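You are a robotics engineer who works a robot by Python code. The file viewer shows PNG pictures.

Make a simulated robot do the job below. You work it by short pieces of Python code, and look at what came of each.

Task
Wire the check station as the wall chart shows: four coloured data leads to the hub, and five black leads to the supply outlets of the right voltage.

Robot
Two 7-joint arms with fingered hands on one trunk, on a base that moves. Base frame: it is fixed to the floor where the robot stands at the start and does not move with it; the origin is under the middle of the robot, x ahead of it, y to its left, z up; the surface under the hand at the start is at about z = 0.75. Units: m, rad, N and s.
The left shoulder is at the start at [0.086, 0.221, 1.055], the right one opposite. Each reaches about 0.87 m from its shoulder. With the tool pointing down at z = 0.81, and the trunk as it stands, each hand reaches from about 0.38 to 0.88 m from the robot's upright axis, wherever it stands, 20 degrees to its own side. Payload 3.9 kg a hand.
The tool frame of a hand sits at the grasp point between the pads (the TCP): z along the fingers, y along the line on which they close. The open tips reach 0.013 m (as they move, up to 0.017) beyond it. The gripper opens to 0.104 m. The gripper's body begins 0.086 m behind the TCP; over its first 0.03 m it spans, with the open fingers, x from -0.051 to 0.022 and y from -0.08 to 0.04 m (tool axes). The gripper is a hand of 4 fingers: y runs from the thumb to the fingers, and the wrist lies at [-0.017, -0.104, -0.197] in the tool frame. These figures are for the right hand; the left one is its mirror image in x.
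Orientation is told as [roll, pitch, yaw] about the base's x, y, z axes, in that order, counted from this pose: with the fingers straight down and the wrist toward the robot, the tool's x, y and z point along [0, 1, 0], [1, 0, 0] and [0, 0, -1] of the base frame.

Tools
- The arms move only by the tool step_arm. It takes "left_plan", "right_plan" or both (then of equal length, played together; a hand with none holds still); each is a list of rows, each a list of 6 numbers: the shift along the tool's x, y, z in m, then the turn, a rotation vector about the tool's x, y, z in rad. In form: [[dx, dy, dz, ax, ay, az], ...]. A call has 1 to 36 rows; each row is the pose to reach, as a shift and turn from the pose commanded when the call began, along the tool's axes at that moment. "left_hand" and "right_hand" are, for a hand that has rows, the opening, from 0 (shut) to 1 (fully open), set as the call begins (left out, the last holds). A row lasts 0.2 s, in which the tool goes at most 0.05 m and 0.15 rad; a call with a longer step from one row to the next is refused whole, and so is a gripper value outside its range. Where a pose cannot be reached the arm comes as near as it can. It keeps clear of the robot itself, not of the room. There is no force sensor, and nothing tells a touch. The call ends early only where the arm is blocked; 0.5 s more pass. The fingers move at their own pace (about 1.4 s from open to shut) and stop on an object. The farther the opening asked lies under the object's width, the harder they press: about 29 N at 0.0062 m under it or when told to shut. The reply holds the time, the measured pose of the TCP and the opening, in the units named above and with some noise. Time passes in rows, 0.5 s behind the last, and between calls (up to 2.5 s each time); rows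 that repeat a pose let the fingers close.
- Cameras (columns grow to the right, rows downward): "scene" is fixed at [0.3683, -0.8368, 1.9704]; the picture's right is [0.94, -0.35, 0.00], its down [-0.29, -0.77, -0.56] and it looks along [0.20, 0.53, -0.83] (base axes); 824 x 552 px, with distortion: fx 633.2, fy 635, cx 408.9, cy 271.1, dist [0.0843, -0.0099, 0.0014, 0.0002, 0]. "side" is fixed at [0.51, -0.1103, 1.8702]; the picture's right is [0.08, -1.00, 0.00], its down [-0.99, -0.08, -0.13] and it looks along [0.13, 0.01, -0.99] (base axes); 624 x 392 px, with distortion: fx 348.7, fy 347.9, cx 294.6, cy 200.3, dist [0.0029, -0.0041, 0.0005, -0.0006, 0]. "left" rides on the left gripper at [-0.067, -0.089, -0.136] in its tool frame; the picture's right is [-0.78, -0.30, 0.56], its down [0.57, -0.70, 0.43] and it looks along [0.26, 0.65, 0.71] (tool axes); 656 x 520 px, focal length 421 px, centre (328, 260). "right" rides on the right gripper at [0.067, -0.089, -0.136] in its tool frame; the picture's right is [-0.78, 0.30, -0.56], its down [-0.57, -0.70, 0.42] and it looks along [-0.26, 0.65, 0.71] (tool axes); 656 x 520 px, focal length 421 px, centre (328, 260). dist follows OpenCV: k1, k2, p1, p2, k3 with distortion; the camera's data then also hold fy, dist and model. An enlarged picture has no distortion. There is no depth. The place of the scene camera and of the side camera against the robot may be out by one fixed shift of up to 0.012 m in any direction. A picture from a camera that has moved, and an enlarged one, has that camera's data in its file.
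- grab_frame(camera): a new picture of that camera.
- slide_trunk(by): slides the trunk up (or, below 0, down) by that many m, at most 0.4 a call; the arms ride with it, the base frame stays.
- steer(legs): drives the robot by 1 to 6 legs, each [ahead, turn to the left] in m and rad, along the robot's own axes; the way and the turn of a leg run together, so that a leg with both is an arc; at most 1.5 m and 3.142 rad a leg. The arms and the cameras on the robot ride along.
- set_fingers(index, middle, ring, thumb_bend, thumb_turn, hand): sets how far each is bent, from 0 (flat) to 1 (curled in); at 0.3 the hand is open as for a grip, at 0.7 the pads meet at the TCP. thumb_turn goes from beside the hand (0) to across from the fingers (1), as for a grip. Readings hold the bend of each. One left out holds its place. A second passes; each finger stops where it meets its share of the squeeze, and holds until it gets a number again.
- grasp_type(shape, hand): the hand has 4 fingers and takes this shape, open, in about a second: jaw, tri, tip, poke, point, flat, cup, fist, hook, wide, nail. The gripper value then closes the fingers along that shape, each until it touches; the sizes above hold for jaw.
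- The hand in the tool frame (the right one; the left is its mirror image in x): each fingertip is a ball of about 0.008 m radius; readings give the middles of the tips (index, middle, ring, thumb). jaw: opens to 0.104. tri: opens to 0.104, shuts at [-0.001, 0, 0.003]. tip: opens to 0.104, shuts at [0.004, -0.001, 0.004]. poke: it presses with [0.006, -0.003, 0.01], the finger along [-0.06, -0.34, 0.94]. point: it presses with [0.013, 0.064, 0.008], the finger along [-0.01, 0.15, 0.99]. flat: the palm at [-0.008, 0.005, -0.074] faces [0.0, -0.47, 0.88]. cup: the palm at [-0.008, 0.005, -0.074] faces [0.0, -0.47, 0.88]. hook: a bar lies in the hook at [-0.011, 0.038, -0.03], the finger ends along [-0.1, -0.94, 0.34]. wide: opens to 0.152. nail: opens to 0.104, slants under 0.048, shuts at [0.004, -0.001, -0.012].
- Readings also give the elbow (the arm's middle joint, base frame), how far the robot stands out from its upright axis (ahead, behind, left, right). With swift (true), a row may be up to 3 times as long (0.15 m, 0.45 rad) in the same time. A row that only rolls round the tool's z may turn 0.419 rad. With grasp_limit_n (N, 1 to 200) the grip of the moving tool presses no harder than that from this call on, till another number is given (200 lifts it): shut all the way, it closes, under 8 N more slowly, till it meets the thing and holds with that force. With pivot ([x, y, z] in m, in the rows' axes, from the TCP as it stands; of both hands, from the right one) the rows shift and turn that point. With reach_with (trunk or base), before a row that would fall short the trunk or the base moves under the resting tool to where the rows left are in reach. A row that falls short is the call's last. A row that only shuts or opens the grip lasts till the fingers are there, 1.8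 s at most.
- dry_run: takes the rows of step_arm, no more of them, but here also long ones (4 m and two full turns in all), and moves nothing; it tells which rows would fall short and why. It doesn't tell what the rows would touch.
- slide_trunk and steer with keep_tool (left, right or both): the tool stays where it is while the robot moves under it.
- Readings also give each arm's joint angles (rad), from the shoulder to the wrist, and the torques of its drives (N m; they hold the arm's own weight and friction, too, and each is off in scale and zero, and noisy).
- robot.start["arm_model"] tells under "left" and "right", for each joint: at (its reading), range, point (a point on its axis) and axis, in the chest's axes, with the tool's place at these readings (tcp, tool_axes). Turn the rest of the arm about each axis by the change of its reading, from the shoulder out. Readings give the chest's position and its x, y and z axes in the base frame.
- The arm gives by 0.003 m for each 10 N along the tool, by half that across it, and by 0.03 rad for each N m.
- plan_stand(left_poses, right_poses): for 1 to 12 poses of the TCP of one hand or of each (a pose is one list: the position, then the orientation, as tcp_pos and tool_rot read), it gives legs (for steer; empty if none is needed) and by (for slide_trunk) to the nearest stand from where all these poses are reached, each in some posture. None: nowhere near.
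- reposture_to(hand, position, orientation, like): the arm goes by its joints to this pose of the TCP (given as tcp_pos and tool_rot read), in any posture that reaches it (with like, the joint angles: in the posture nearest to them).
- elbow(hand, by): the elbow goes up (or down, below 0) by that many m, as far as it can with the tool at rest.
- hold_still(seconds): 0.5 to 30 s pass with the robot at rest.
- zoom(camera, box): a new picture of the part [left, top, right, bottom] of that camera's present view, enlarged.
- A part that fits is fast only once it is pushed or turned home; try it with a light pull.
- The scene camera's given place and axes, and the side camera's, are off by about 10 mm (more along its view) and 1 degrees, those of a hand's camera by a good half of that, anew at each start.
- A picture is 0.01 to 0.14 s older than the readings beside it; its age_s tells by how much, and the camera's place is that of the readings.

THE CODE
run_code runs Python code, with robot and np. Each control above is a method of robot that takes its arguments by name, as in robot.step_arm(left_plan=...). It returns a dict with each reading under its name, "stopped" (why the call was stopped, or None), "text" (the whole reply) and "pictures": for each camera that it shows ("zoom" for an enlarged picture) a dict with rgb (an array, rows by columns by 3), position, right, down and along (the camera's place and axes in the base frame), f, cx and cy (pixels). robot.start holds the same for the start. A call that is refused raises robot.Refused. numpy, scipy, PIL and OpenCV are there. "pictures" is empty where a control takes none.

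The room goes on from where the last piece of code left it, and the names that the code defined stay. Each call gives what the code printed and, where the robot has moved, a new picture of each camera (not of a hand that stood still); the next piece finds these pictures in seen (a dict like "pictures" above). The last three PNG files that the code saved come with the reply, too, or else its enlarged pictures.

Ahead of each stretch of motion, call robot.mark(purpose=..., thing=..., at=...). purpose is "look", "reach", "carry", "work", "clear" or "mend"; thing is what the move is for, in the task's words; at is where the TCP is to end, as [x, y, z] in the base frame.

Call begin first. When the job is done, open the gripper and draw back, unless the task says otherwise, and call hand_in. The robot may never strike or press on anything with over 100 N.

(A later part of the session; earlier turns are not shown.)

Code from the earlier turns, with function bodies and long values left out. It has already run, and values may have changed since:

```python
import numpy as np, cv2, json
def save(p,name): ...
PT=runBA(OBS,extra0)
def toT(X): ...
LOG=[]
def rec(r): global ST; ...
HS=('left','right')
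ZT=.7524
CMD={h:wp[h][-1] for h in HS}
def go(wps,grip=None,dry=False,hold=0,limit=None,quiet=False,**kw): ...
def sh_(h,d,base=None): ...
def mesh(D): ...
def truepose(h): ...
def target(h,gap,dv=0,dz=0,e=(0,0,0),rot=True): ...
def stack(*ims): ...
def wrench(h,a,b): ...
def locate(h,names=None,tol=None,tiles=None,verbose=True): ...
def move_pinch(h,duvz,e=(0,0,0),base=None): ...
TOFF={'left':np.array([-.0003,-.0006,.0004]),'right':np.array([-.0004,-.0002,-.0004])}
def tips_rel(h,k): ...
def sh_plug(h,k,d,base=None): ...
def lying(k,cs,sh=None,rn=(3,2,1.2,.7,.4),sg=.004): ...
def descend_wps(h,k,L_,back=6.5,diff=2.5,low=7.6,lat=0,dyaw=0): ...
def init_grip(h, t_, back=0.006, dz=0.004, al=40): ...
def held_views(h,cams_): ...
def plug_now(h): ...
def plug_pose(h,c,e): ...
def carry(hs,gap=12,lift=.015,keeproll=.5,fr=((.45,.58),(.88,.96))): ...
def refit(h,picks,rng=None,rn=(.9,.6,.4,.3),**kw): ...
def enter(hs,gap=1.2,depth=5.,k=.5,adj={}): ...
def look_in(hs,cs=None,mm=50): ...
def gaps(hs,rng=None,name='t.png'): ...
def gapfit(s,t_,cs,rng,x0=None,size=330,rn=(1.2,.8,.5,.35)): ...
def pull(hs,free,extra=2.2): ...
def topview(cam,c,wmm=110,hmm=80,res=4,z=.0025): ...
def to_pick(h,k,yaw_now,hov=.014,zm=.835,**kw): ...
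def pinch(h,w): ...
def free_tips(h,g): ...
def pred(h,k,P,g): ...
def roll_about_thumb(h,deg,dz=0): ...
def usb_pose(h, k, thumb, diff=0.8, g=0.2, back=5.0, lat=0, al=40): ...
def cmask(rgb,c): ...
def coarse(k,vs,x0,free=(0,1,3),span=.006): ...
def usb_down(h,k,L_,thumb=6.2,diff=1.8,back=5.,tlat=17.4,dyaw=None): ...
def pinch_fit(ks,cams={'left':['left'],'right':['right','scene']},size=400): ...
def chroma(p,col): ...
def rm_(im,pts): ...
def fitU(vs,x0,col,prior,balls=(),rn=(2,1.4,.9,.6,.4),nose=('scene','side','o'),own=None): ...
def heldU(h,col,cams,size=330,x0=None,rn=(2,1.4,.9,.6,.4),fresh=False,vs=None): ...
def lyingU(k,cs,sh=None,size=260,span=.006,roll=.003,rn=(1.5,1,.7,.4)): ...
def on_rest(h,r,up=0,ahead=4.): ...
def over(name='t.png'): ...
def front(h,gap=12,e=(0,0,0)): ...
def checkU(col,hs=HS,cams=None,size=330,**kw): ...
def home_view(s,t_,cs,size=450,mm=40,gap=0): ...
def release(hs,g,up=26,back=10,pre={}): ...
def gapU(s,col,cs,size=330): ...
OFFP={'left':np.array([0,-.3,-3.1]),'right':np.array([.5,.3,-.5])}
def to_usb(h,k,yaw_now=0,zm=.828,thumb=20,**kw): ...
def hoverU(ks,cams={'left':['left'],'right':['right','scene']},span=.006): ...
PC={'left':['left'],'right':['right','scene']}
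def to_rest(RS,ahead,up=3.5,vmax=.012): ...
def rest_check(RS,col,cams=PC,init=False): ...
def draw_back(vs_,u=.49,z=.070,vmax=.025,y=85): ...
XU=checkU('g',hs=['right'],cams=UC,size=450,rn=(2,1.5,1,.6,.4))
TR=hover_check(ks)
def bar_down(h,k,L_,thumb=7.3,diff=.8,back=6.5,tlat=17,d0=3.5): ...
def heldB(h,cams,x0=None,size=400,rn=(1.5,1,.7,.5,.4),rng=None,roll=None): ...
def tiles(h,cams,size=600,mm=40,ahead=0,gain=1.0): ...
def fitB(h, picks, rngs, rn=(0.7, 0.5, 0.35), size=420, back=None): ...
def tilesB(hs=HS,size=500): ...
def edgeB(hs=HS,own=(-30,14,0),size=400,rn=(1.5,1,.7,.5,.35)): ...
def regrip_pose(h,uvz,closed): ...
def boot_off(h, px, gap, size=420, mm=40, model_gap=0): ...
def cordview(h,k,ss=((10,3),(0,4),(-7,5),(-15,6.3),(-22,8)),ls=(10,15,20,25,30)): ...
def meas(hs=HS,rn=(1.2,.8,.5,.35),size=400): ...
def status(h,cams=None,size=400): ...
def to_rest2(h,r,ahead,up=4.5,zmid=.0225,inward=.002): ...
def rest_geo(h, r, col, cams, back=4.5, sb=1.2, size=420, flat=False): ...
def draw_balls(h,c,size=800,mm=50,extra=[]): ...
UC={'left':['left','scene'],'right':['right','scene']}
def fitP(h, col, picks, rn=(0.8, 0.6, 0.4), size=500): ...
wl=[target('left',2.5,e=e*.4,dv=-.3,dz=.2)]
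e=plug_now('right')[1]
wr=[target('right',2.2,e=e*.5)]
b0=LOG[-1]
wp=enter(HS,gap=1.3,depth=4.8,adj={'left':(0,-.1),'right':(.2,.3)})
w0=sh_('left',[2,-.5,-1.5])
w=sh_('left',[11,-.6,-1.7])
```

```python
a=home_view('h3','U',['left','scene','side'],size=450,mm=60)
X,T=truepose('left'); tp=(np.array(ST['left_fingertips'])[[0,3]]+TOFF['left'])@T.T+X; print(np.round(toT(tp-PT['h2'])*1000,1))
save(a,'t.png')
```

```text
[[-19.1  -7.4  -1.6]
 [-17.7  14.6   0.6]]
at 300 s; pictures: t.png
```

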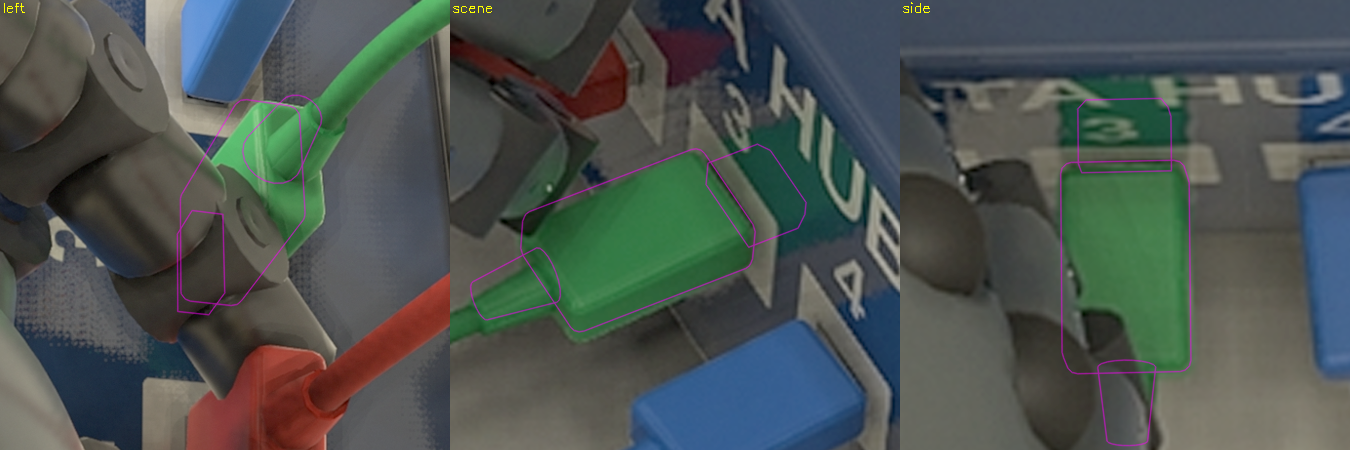

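```python
w=move_pinch('left',[2.2,-2.4,.6],e=(0,0,-6))
robot.mark(purpose='work',thing='red data lead to hub port 2',at=w[0].tolist())
go({'left':[w]},vmax=.0012,wmax=.035,ease=False)
a=status('left',size=450); b=home_view('h3','U',['left','scene'],size=450,mm=60)
X,T=truepose('left'); tp=(np.array(ST['left_fingertips'])[[0,3]]+TOFF['left'])@T.T+X; print(np.round(toT(tp-PT['h2'])*1000,1))
save(stack(a,b),'t.png')
```

```text
left 4 rows; cam-cmd [-4.4 -0.2 -3.1] tcp-cmd [-3.8 -0.6 -4.2] deg [-0.07  0.21  0.14] w 0.009 tips [-0.0069, 0.0076, 0.0021] [0.0011, -0.0116, 0.0023]
left F [13.9 -3.4 -0.9] true-cmd [-4.9  1.  -3.6]
right F [ 4.1  2.6 -0.5] true-cmd [-2.3  1.   0.8]
[[-17.2  -9.2  -1.4]
 [-15.9  11.5  -2.8]]
at 301 s; pictures: scene, left, side, t.png
```

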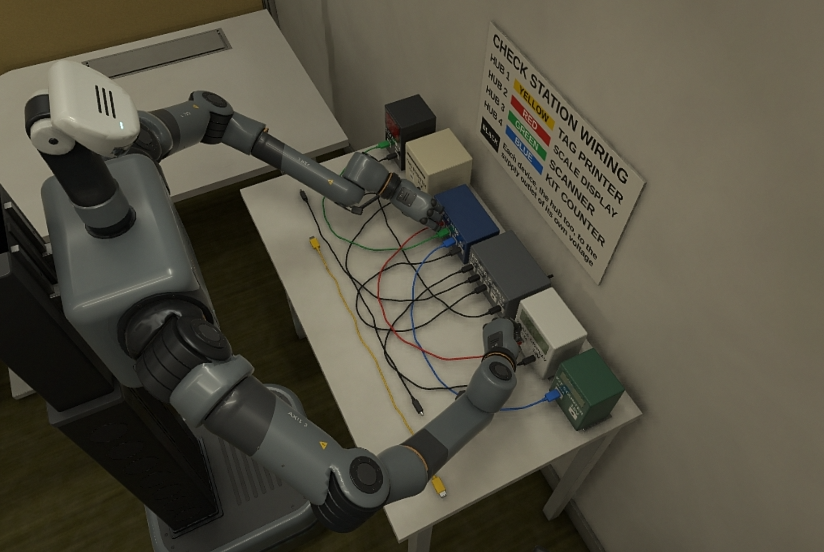

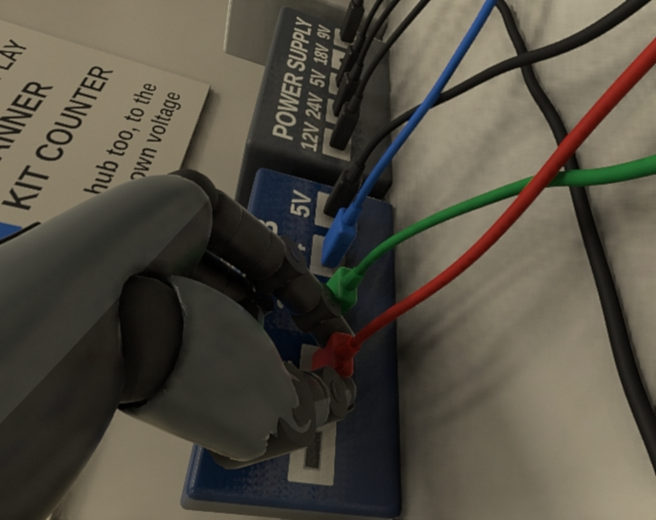

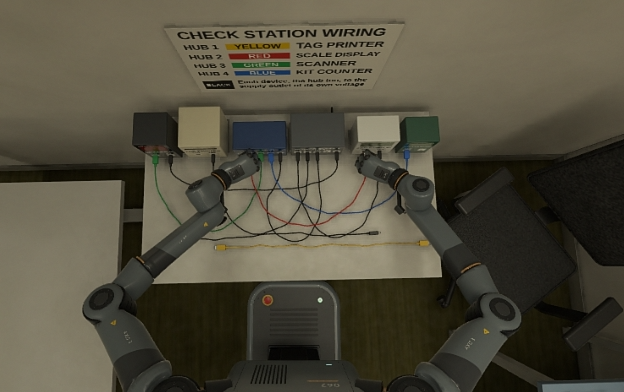

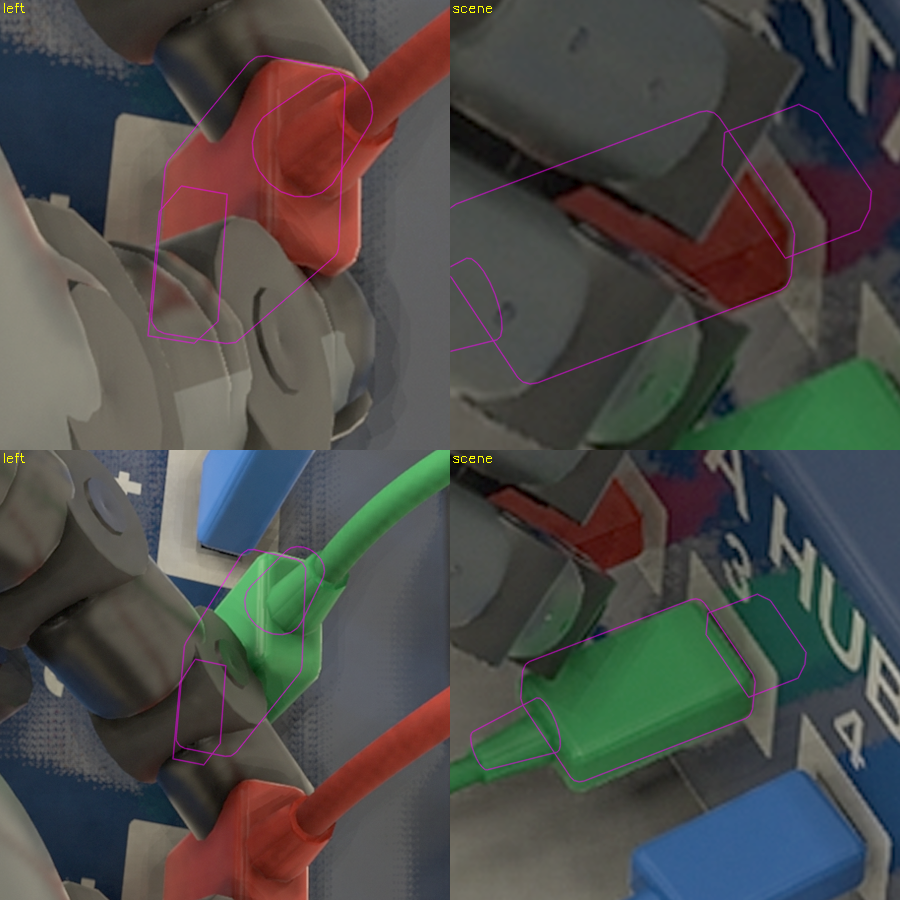

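```python
w1=sh_('left',[1.6,-.7,1.2]); w2=sh_('left',[-8.6,.2,.2],w1)
robot.mark(purpose='work',thing='red data lead to hub port 2',at=w2[0].tolist())
go({'left':[w1]},vmax=.002,ease=False)
a=status('left')
go({'left':[w2]},vmax=.004,ease=False)
b=status('left')
XU['right'],im=heldU('right','r',UC['right'],size=400,rn=(1.2,.8,.6,.4))
save(stack(a,b,im),'t.png')
```

```text
left 2 rows; cam-cmd [-6.5  0.1 -4.1] tcp-cmd [-5.7  2.5 -5. ] deg [-0.04  0.19  0.15] w 0.0093 tips [-0.0069, 0.0076, 0.0021] [0.0011, -0.0116, 0.0023]
left F [11.9 -2.3  1.4] true-cmd [-6.   1.4 -4. ]
right F [3.1 2.3 0.6] true-cmd [-2.2  1.2  0.9]
left 3 rows; cam-cmd [-0.6  1.5 -4.4] tcp-cmd [ 0.6  1.2 -4.1] deg [-0.05 -0.01  0.19] w 0.0078 tips [-0.0078, 0.0093, 0.0031] [0.0016, -0.0108, 0.0015]
left F [-5.7  0.1  5.5] true-cmd [ 0.4  2.2 -3.6]
right F [6.2 1.9 0. ] true-cmd [-1.8  1.2  0.2]
right nose-socket [ 2.31  0.81 -0.48] ypr [ 2.9  2.4 -0.8] tips in plug [[-3.3, 13.6, 1.1], [-3.3, -13.8, 1.2]] n [37, 20]
at 303 s; pictures: scene, side, t.png
```

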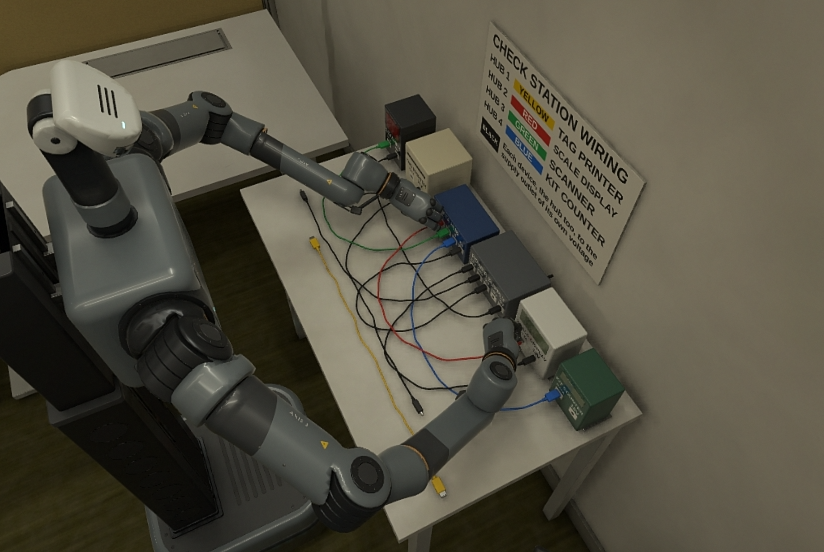

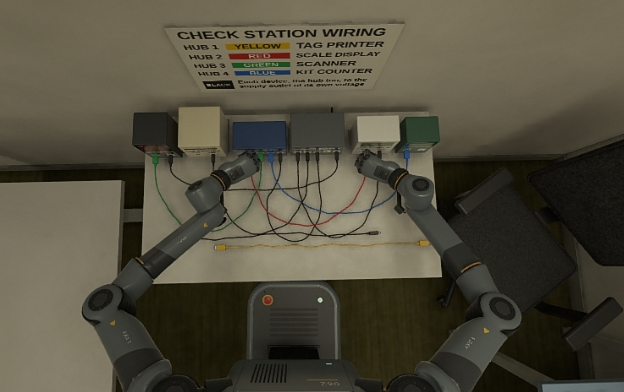

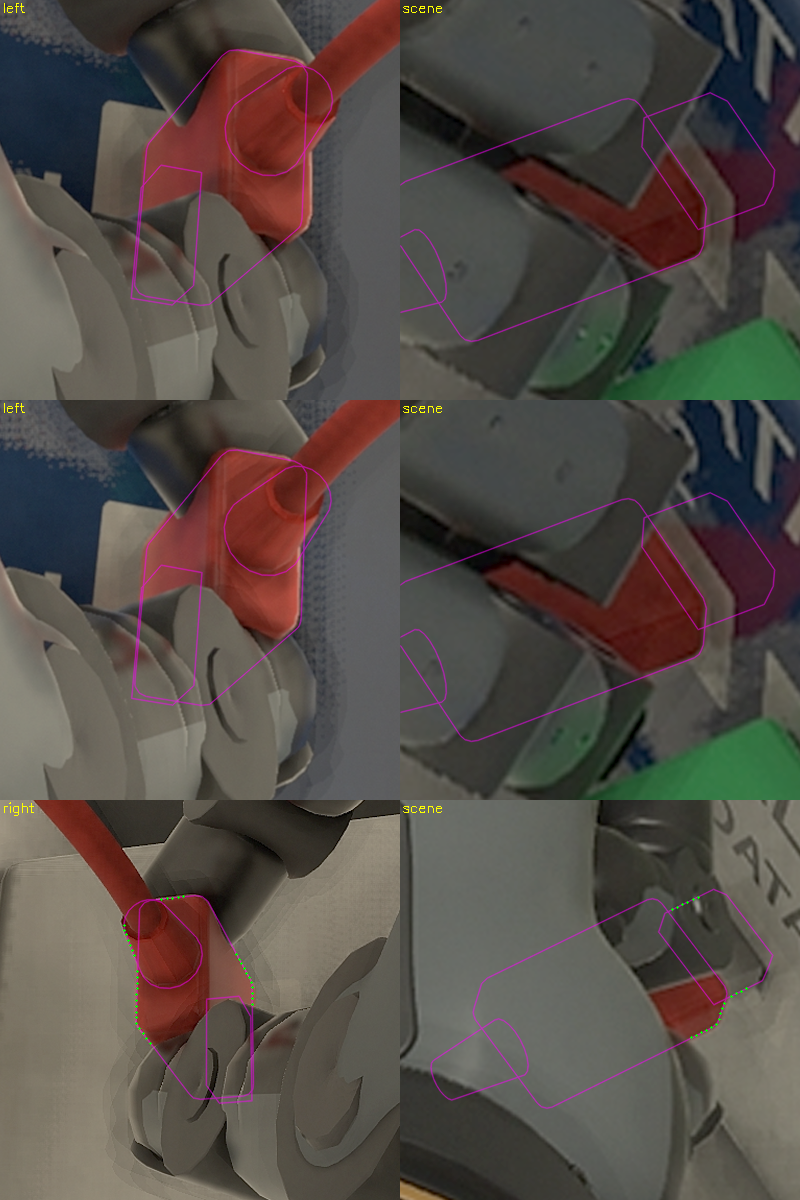

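```python
w0=sh_('right',[2,.6,-.6]); w=sh_('right',[10.5,.8,-.6])
robot.mark(purpose='work',thing='red data lead to the scale display',at=w[0].tolist())
go({'right':[w0,w]},vmax=.003,ease=False)
save(status('right',cams=['right','scene','left'],size=450),'t.png')
```

```text
right 5 rows; cam-cmd [-4.8  0.5  0.3] tcp-cmd [-4.3 -1.1  1. ] deg [-0.07 -0.27  0.2 ] w 0.0097 tips [0.0073, 0.0122, 0.0037] [-0.0013, -0.0134, 0.0034]
left F [-1.7 -3.2  2.6] true-cmd [ 0.2  2.4 -3.1]
right F [15.3  3.8 -2. ] true-cmd [-4.8  0.9  0.4]
at 304 s; pictures: scene, right, side, t.png
```

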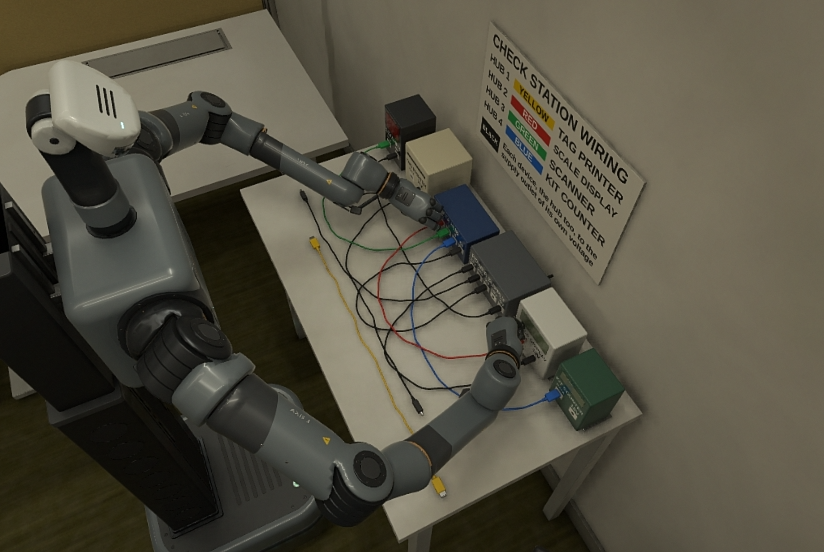

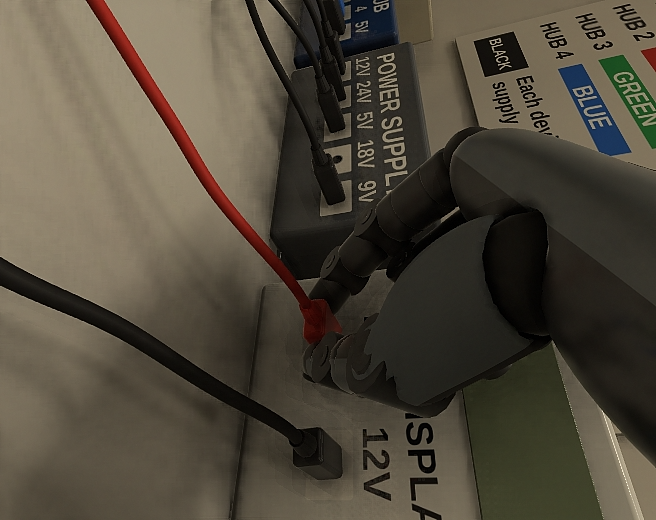

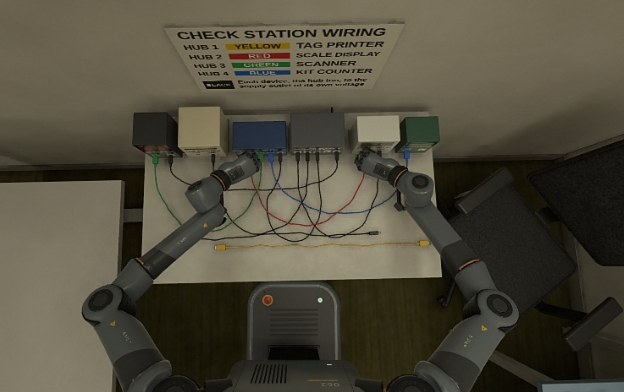

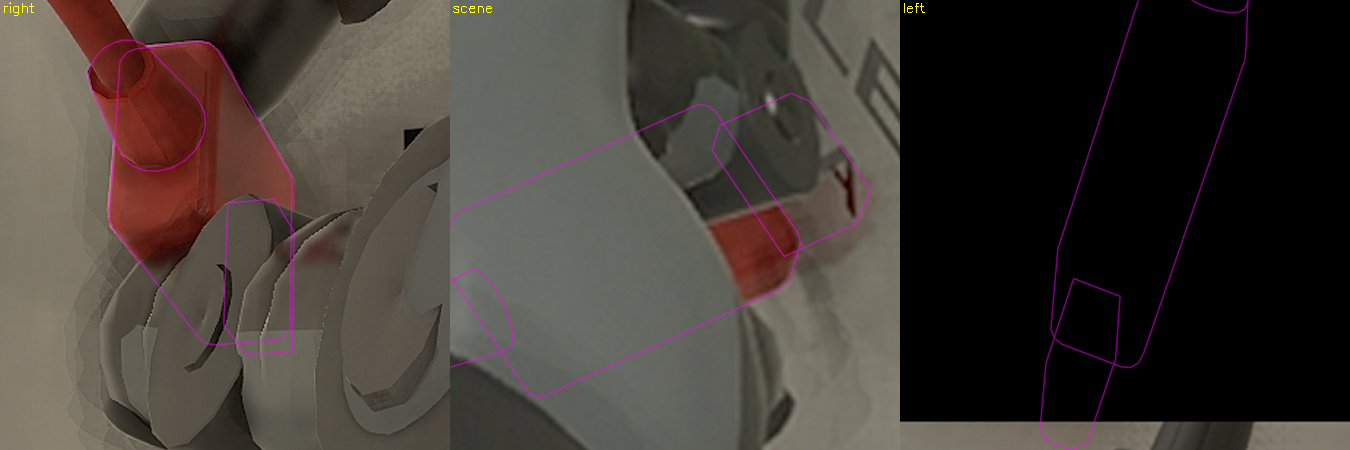

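```python
w1=sh_('right',[1.4,0,0]); w2=sh_('right',[-8.4,0,.8],w1)
robot.mark(purpose='work',thing='red data lead to the scale display',at=w2[0].tolist())
go({'right':[w1]},vmax=.002,ease=False)
a=status('right')
go({'right':[w2]},vmax=.004,ease=False)
b=status('right')
sh=[]
lyingU('yL',['side','scene'],sh,200); lying('k5R',['side','scene'],sh); lying('k5L',['scene'],sh)
save(stack(np.hstack([a,b]),np.hstack([cv2.resize(i,(i.shape[1]*220//i.shape[0],220)) for i in sh])),'t.png')
```

```text
right 2 rows; cam-cmd [-6.2  0.4 -0.1] tcp-cmd [-5.6 -1.2  0.5] deg [ 0.01 -0.27  0.19] w 0.0098 tips [0.0073, 0.0122, 0.0037] [-0.0007, -0.0134, 0.0025]
left F [-1.4 -3.3  2.4] true-cmd [ 0.3  2.3 -3. ]
right F [17.4  4.1 -4.1] true-cmd [-6.2  0.8 -0. ]
right 3 rows; cam-cmd [1.6 0.6 0.3] tcp-cmd [ 1.6 -0.2 -0.9] deg [ 0.07 -0.38  0.17] w 0.0097 tips [0.0073, 0.0122, 0.0037] [-0.0029, -0.0134, 0.0034]
left F [-3.6 -0.6  3.2] true-cmd [ 0.5  2.3 -3.4]
right F [-0.   1.8  1.5] true-cmd [ 1.5  1.3 -0.8]
yL [0.5049 0.0681 0.7553] shift [-0.   0.2 -0. ] ypr [90.1  0.1 -0.1] n [107, 112]
k5R [ 0.5399 -0.4186  0.7558] shift [-0.3  0.6 -0.8] yaw -87.2
k5L [0.5358 0.2253 0.7566] shift [-0.2 -0.1 -0. ] yaw 89.4
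at 305 s; pictures: scene, side, t.png
```

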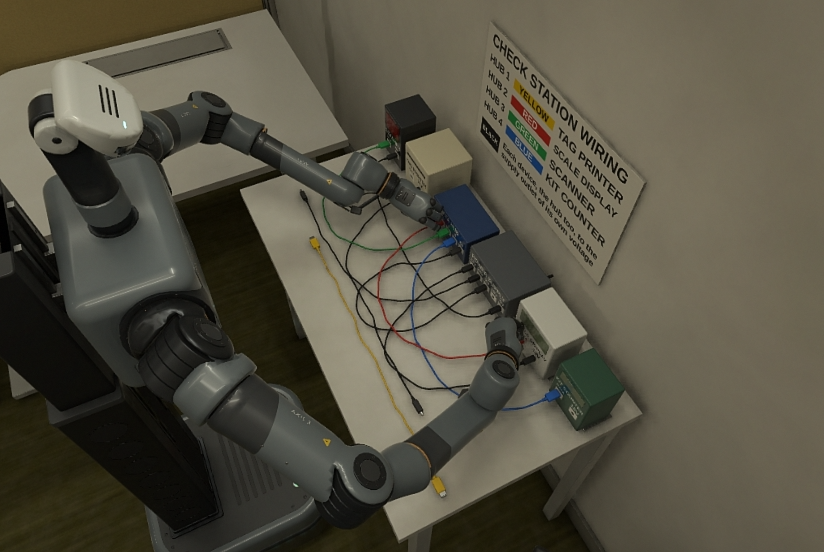

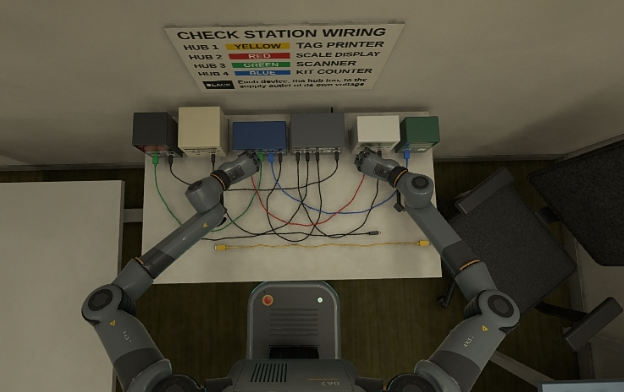

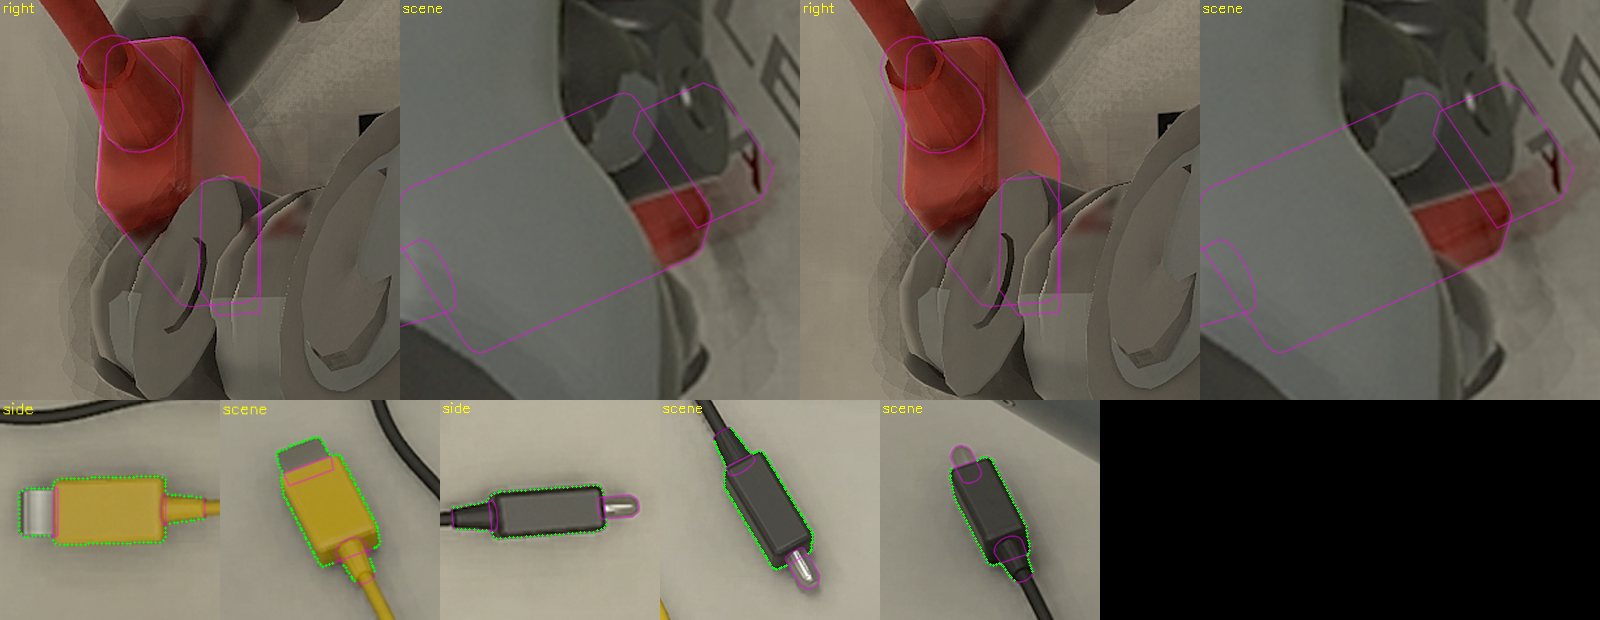

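```python
wp={'left':[sh_('left',d) for d in ([.8,.6,.4],[-1.5,.8,3],[-14,.8,28])],'right':[sh_('right',d) for d in ([1,0,0],[0,0,1.5],[-14,0,28])]}
robot.mark(purpose='clear',thing='the plugged-in lead',at=wp['left'][-1][0].tolist())
go(wp,grip={'left':.165,'right':.2},vmax=.014,ease=False)
for h in HS: locate(h,verbose=False)
a=np.hstack([gapU('h2','r',['left','scene']),gapU('sdD','r',['right','scene'])]); b=gapU('h3','g',['left','scene','side'])
sh=[]; lyingU('yR',['scene'],sh,200)
c=np.hstack([topview('side',PT['yL'],110,80),topview('scene',PT['yL'],110,80),topview('scene',PT['yR'],110,80)])
save(stack(a,np.hstack([b,cv2.resize(sh[0],(330,330))]),c),'t.png')
```

```text
left 5 rows; cam-cmd [ 0.2  0.7 -4.7] tcp-cmd [ 0.3  0.5 -5.3] deg [-0.15 -0.19  0.08] w 0.0152 tips [-0.0078, 0.0145, 0.0045] [0.001, -0.0172, 0.0029]
right 5 rows; cam-cmd [-2.5  1.7  1.3] tcp-cmd [-2.9  2.2  0.6] deg [-0.06 -0.44  0.18] w 0.0212 tips [0.0083, 0.0166, 0.0042] [-0.0014, -0.019, 0.0023]
h2 gap mm 0.35 angles [ 0.2  1.2 -0.2] [24, 23]
sdD gap mm 0.28 angles [-0.2  0.5 -3.3] [65, 43]
h3 gap mm 0.44 angles [ 0.2 -4.2  0.3] [26, 38, 38]
yR [ 0.5048 -0.5767  0.7553] shift [ 0.2  0.6 -0. ] ypr [-90.  -0.   0.] n [145]
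at 307 s; pictures: scene, right, left, side, t.png
```

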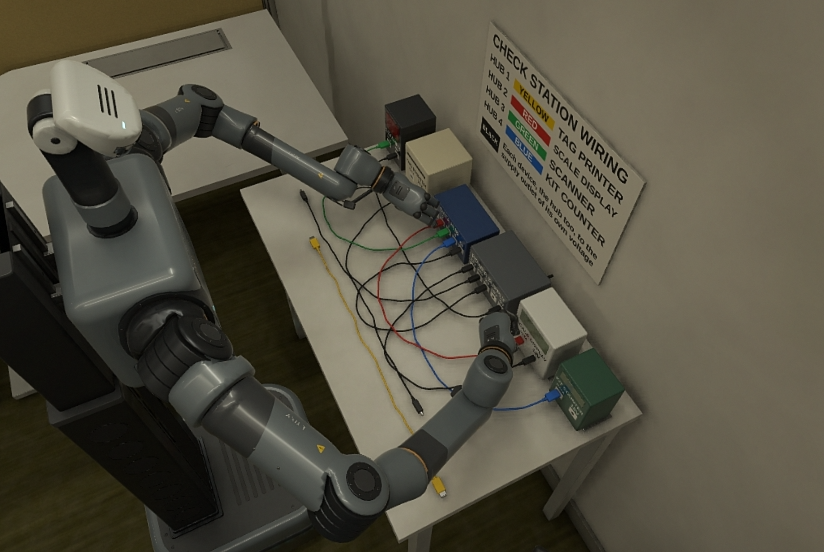

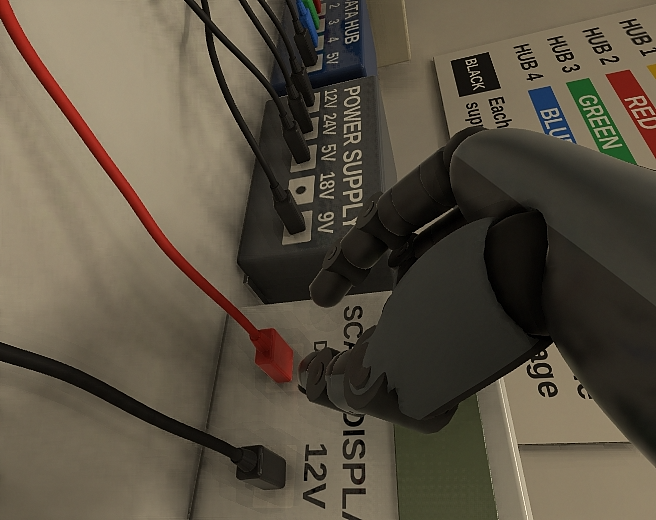

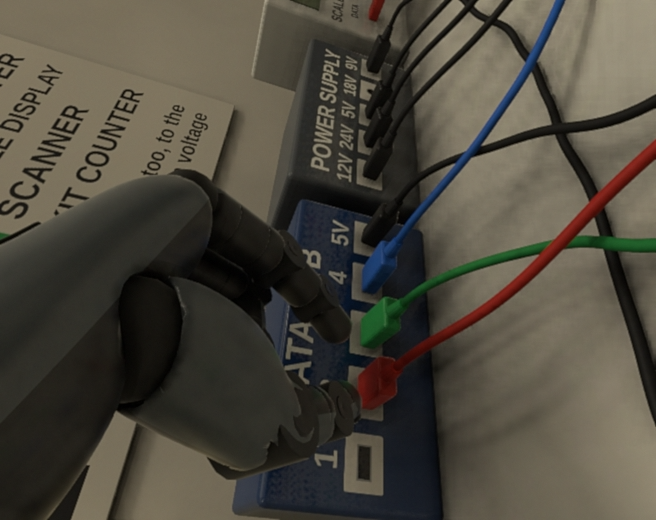

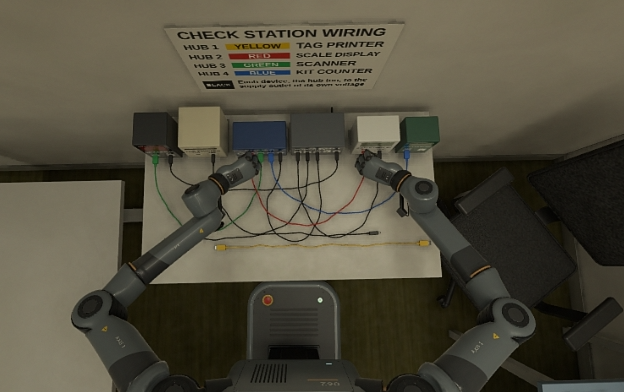

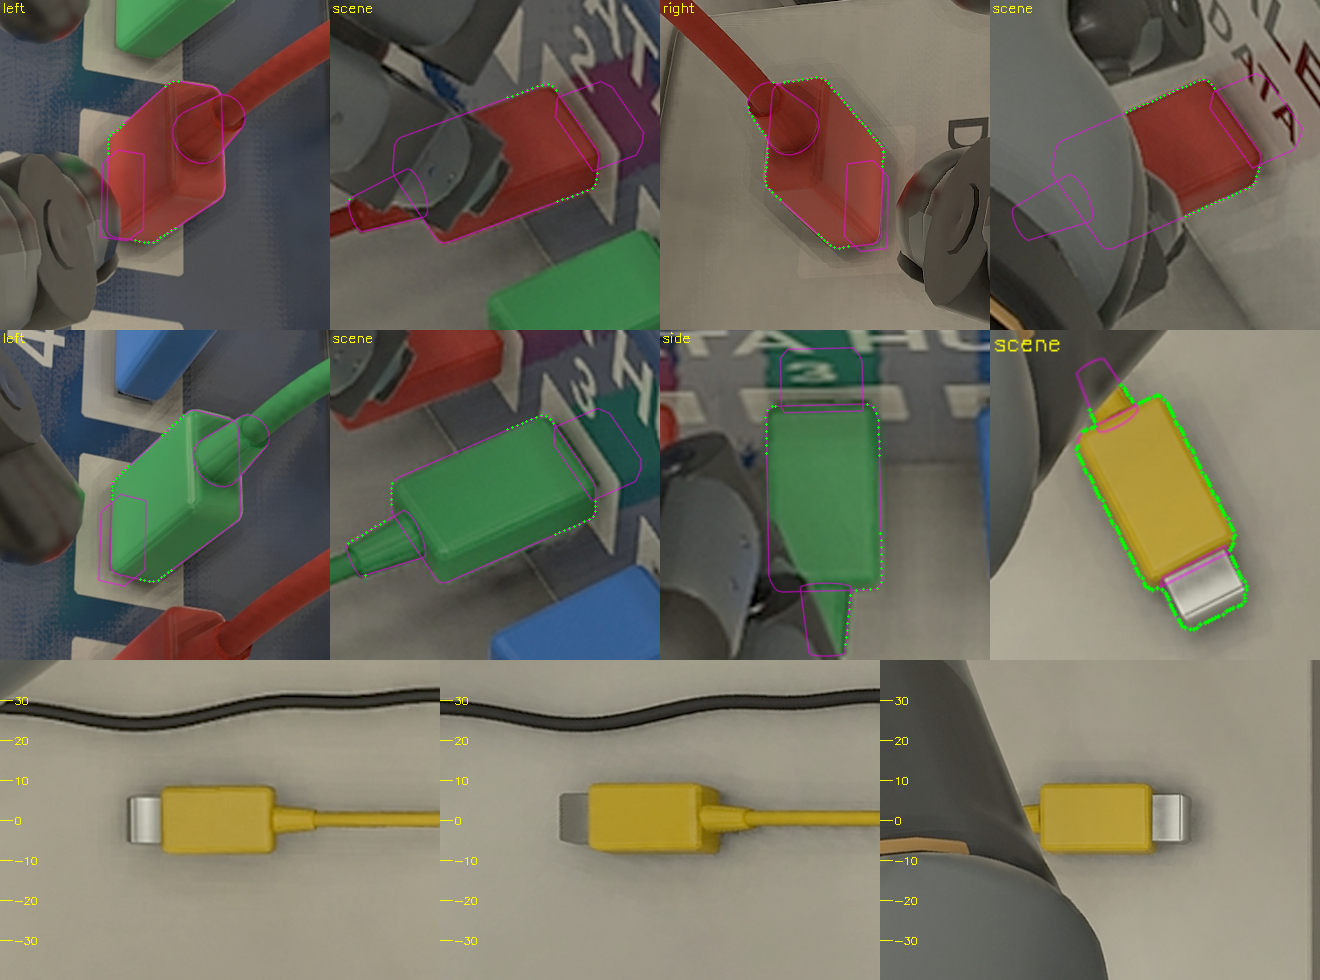

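```python
ks=dict(left='yL',right='yR'); sk=dict(left='prD',right='h1')
OFF={h:OFFP[h].copy() for h in HS}
wp={'left':to_usb('left','yL',diff=1.2,back=5.5,g=.19,lat=.5),'right':to_usb('right','yR',diff=1.2,back=5.5)}
r=go(wp,dry=True)
if 'every row' in r['text']:
    robot.mark(purpose='reach',thing='yellow data lead',at=wp['left'][-1][0].tolist())
    go(wp,grip={'left':.195}); b0=LOG[-1]
    hoverU(ks)
    for h in HS: print(h,'up',np.round(CMD[h][1][2],3))
```

```text
17 rows; every row is in reach
left 17 rows; cam-cmd [ 1.7  0.3 -5. ] tcp-cmd [ 1.  -0.6 -6. ] deg [-0.14  0.06  0.28] w 0.0188 tips [-0.0087, 0.0167, 0.0055] [0.0006, -0.0188, 0.0031]
right 17 rows; cam-cmd [ 1.2 -0.3 -2.8] tcp-cmd [ 1.9 -0.7 -2. ] deg [-0.17 -0.2  -0.08] w 0.0213 tips [0.0083, 0.0166, 0.0042] [-0.0002, -0.0191, 0.0023]
left located scD:32/0.05 scP:36/0.10 prD:24/0.06 shift [-0.76  0.13  0.24] mrad [-1.  -0.7 -0.9]
yL [0.5051 0.0677 0.7552] shift [ 0.2 -0.4 -0.1] ypr [90.1  0.   0. ] n [59]
left tips seen [-0.0082  0.0171  0.005 ] [-0.0007 -0.0193  0.004 ] read [-0.0087  0.0167  0.0055] [ 0.0006 -0.0188  0.0031]
left tips (fwd,left,height) [[-2.0, -18.6, 19.0], [-5.6, 18.5, 17.9]] mid [-3.8 -0.1 18.5] true-cmd [ 0.7  0.5 -4.7]
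right located  shift [ 0.29 -0.19  0.33] mrad [0. 0. 0.]
yR [ 0.5047 -0.5769  0.7556] shift [-0.1 -0.2  0.3] ypr [-90.2  -0.   -0. ] n [61, 88]
right tips seen [0.0076 0.0173 0.0034] [-0.0003 -0.0201  0.0028] read [0.0083 0.0166 0.0042] [-0.0002 -0.0191  0.0023]
right tips (fwd,left,height) [[-4.7, 19.6, 19.6], [-6.2, -18.6, 17.8]] mid [-5.5  0.5 18.7] true-cmd [ 1.5 -0.5 -2.5]
left up [ 0.617  0.179 -0.766]
right up [-0.614  0.186 -0.767]
at 311 s; pictures: scene, right, left, side, t.png
```

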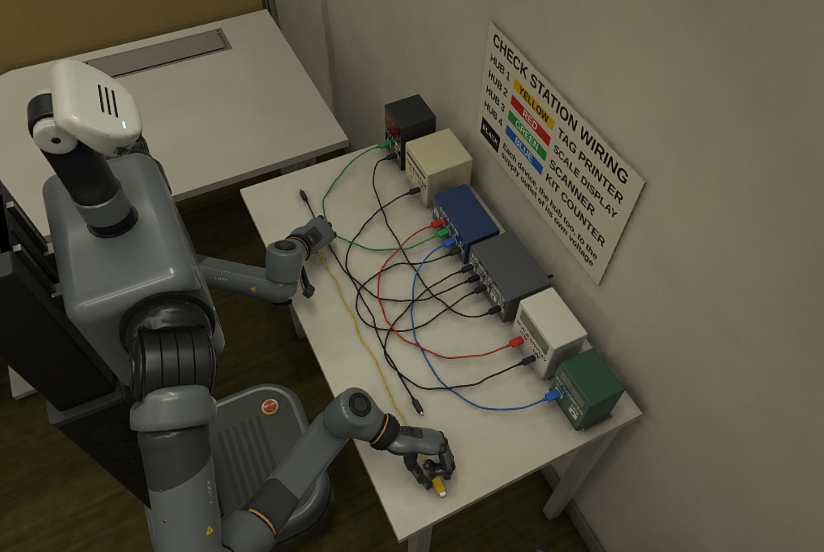

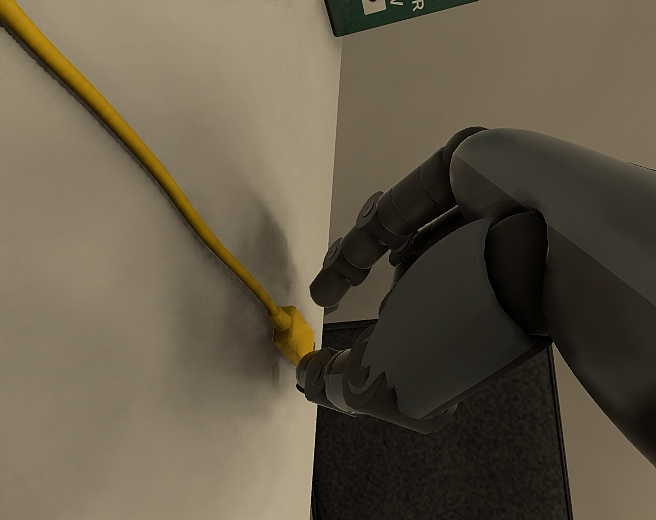

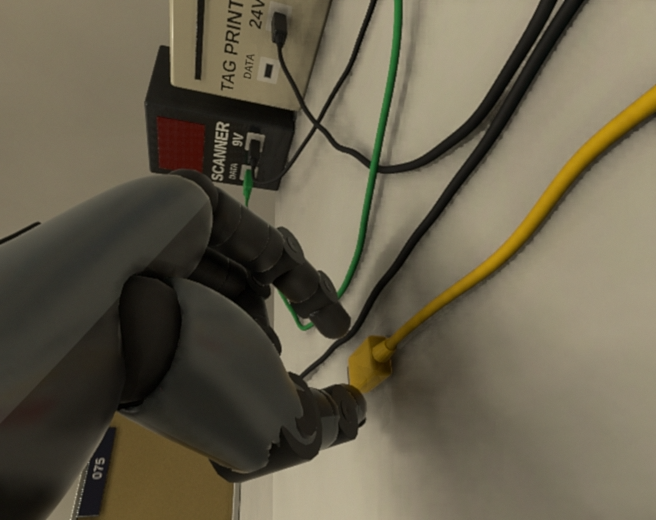

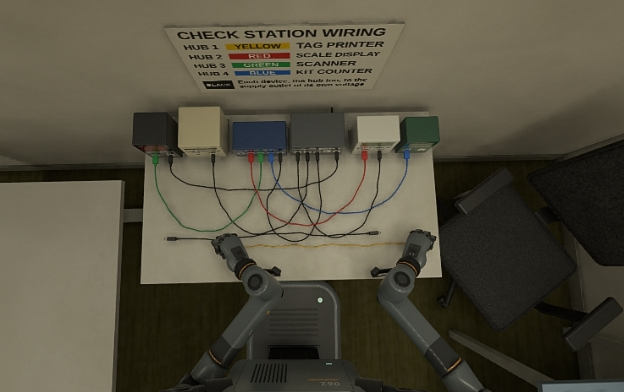

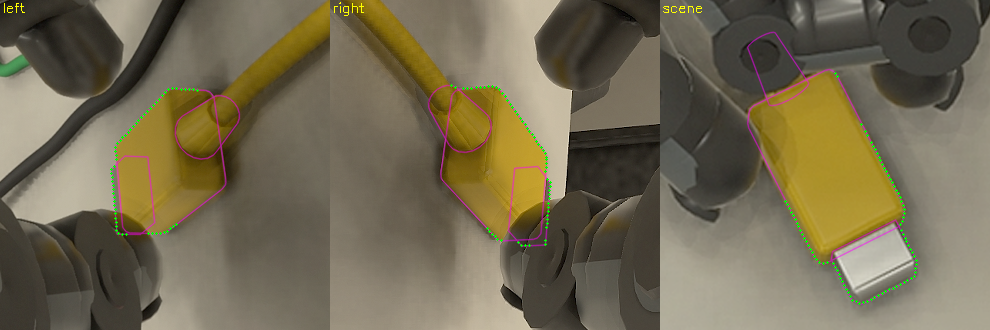

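```python
wp={'left':usb_down('left','yL',TR['left'],thumb=5.5,diff=.6,back=6,tlat=19.0)[1:],'right':usb_down('right','yR',TR['right'],thumb=4.8,diff=2.0,back=5.5,tlat=19.3)[1:]}
for h in HS: wp[h]=[(wp[h][0][0]+[0,0,.008],wp[h][0][1]),wp[h][0]]; print(h,'up',np.round(wp[h][1][1][2],3))
robot.mark(purpose='reach',thing='yellow data lead',at=wp['left'][-1][0].tolist())
go(wp,vmax=.005,ease=False)
for h in HS: locate(h,verbose=False); TR[h]=tips_rel(h,ks[h]); print('  F',np.round(wrench(h,b0,LOG[-1])[0],1))
save(np.hstack([cordview('left','yL',ss=()),cordview('right','yR',ss=())]),'t.png')
```

```text
left dyaw -3.2 roll 0.8 move [ -1.2   0.5 -12.4]
right dyaw -0.2 roll 0.3 move [ -0.1  -0.7 -13. ]
left up [ 0.621  0.166 -0.766]
right up [-0.612  0.191 -0.767]
left 3 rows; cam-cmd [ 0.  -1.4 -1.4] tcp-cmd [ 0.7 -1.8 -2.3] deg [-0.37 -0.09  0.43] w 0.0192 tips [-0.0087, 0.0167, 0.0055] [0.0009, -0.0187, 0.0027]
right 3 rows; cam-cmd [ 0.6 -0.9  1.7] tcp-cmd [ 0.6 -0.7  2.1] deg [ 0.01 -0.45  0.16] w 0.0215 tips [0.0083, 0.0166, 0.0042] [-0.0016, -0.0198, 0.0021]
left tips seen [-0.008   0.0175  0.0047] [ 0.0006 -0.0195  0.0032] read [-0.0087  0.0167  0.0055] [ 0.0009 -0.0187  0.0027]
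left tips (fwd,left,height) [[-7.0, -17.9, 9.7], [-8.2, 20.1, 10.0]] mid [-7.6  1.1  9.9] true-cmd [ 0.2 -1.2 -1.4]
  F [-1.3 -1.  -4.1]
right tips seen [0.0076 0.0173 0.0033] [-0.0013 -0.0195  0.0021] read [0.0083 0.0166 0.0042] [-0.0016 -0.0198  0.0021]
right tips (fwd,left,height) [[-4.5, 18.0, 11.3], [-5.5, -19.8, 10.3]] mid [-5.  -0.9 10.8] true-cmd [ 0.6 -0.8  1.9]
  F [-0.8 -1.3 -4.3]
at 312 s; pictures: scene, right, left, side, t.png
```

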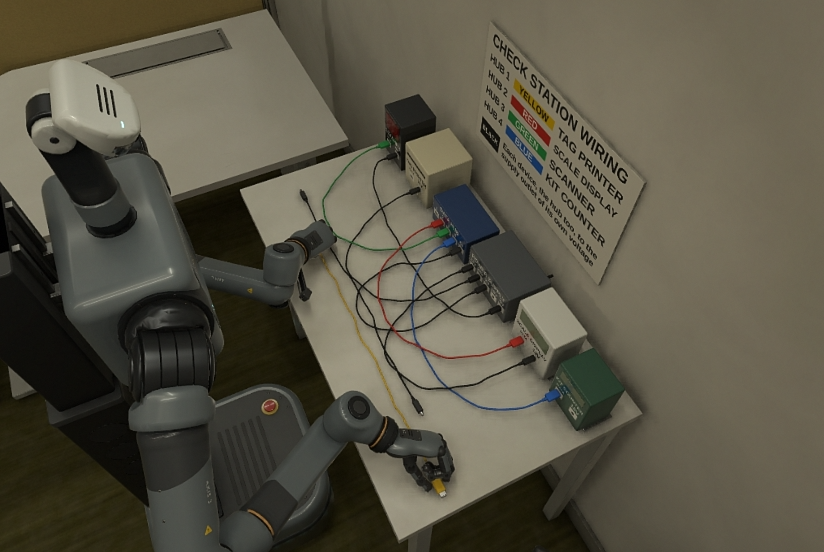

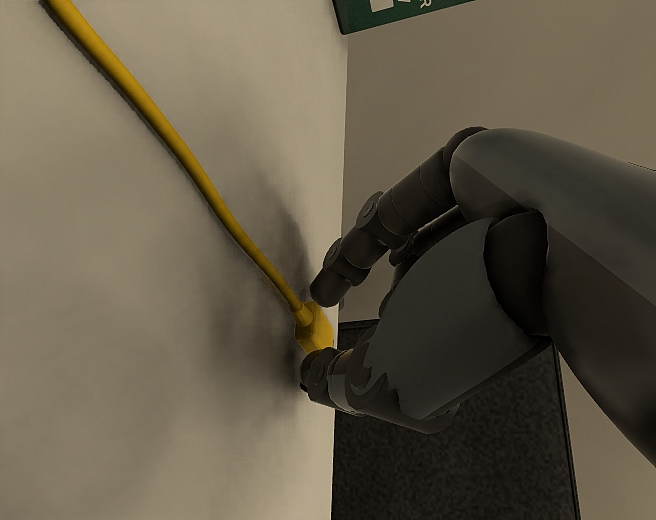

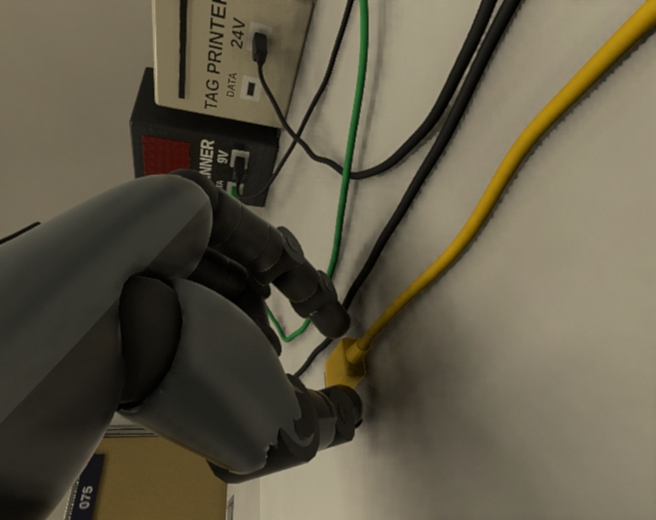

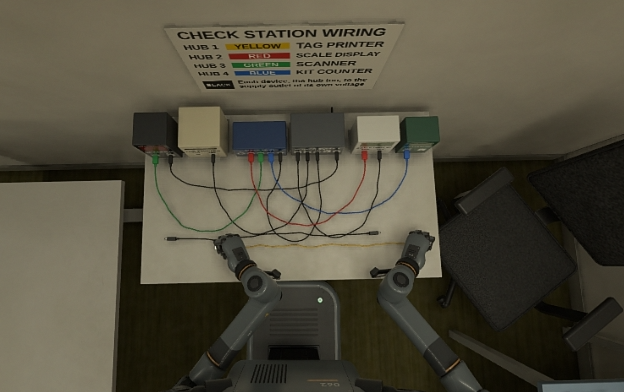

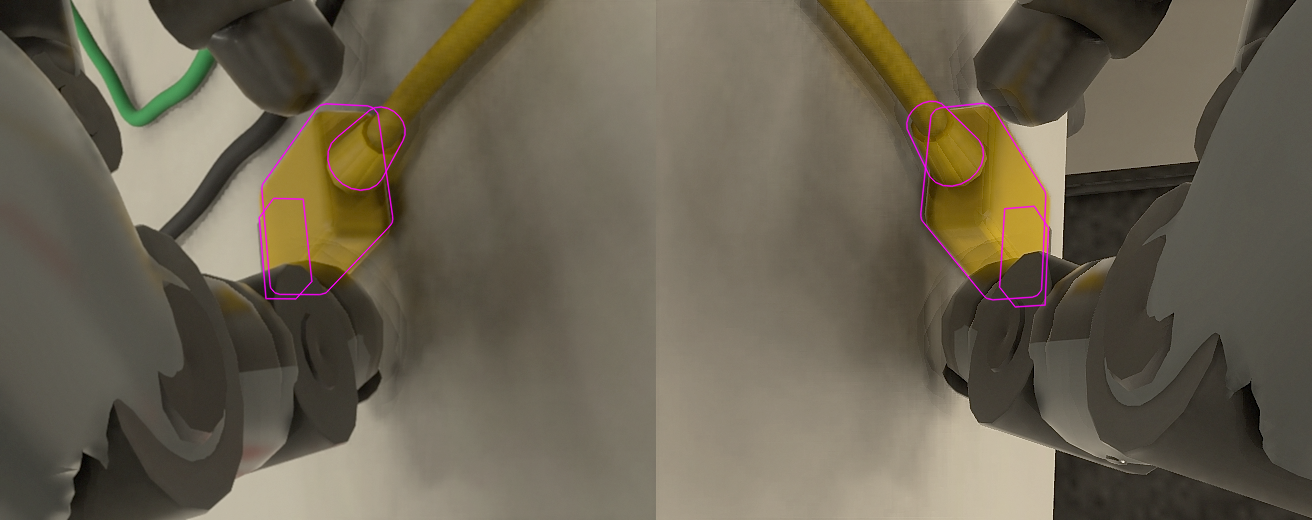

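```python
wp={'left':[sh_plug('left','yL',[1.5,-.4,-.9])],'right':[sh_plug('right','yR',[0,.3,-1.5])]}
robot.mark(purpose='reach',thing='yellow data lead',at=wp['left'][-1][0].tolist())
go(wp,grip={h:0 for h in HS},limit=5,hold=2)
XU.update(checkU('y',cams=PC,fresh=True,size=420))
a=rest_geo('left',None,'y',['left'],back=6,size=420); b=rest_geo('right',None,'y',['right','scene'],back=5,size=420); save(np.hstack([a,b]),'t.png')
for h in HS: print(h,'height',round((XU[h][2]-ZT)*1000,1),np.round(toT(XU[h][:3]),4))
```

```text
left 2 rows; cam-cmd [ 2.6 -2.5 -0.4] tcp-cmd [ 2.2 -2.4 -1.5] deg [-0.45 -0.48  0.29] w 0.0091 tips [-0.0084, 0.0124, 0.0047] [0.0011, -0.0146, 0.0031]
right 2 rows; cam-cmd [-0.6 -0.8  2.4] tcp-cmd [ 2.4 -0.8  1.2] deg [-0.18 -0.84  0.12] w 0.013 tips [0.0078, 0.0128, 0.0039] [-0.0024, -0.0155, 0.0026]
left nose-socket [-293.81  -42.69  -36.91] ypr [89.2  0.9 -5.8] tips in plug [[-10.4, -13.4, 3.4], [-9.6, 14.8, 8.6]] n [27]
right nose-socket [-294.5  -600.23  -36.37] ypr [-86.7   0.4  -0.2] tips in plug [[-6.1, 13.7, 5.2], [-6.6, -16.3, 6.5]] n [40, 65]
left tips seen [-0.0079  0.0125  0.0044] [ 0.0006 -0.0151  0.0036] read [-0.0084  0.0124  0.0047] [ 0.0011 -0.0146  0.0031]
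   ypr [89.6  0.8 -4. ] tips in plug [[-8.3, -14.5, 4.2], [-7.7, 14.2, 7.3]] F [-3.5  1.2 -5.4]
right tips seen [0.0071 0.0132 0.0033] [-0.002  -0.0154  0.0027] read [0.0078 0.0128 0.0039] [-0.0024 -0.0155  0.0026]
   ypr [-83.7   2.5   0.3] tips in plug [[-3.8, 14.7, 5.3], [-6.1, -15.2, 5.4]] F [-1.1 -1.2 -7.5]
left height 4.2 [0.5061 0.0688 0.7552]
right height 3.9 [ 0.5049 -0.5772  0.7549]
at 314 s; pictures: scene, right, left, side, t.png
```

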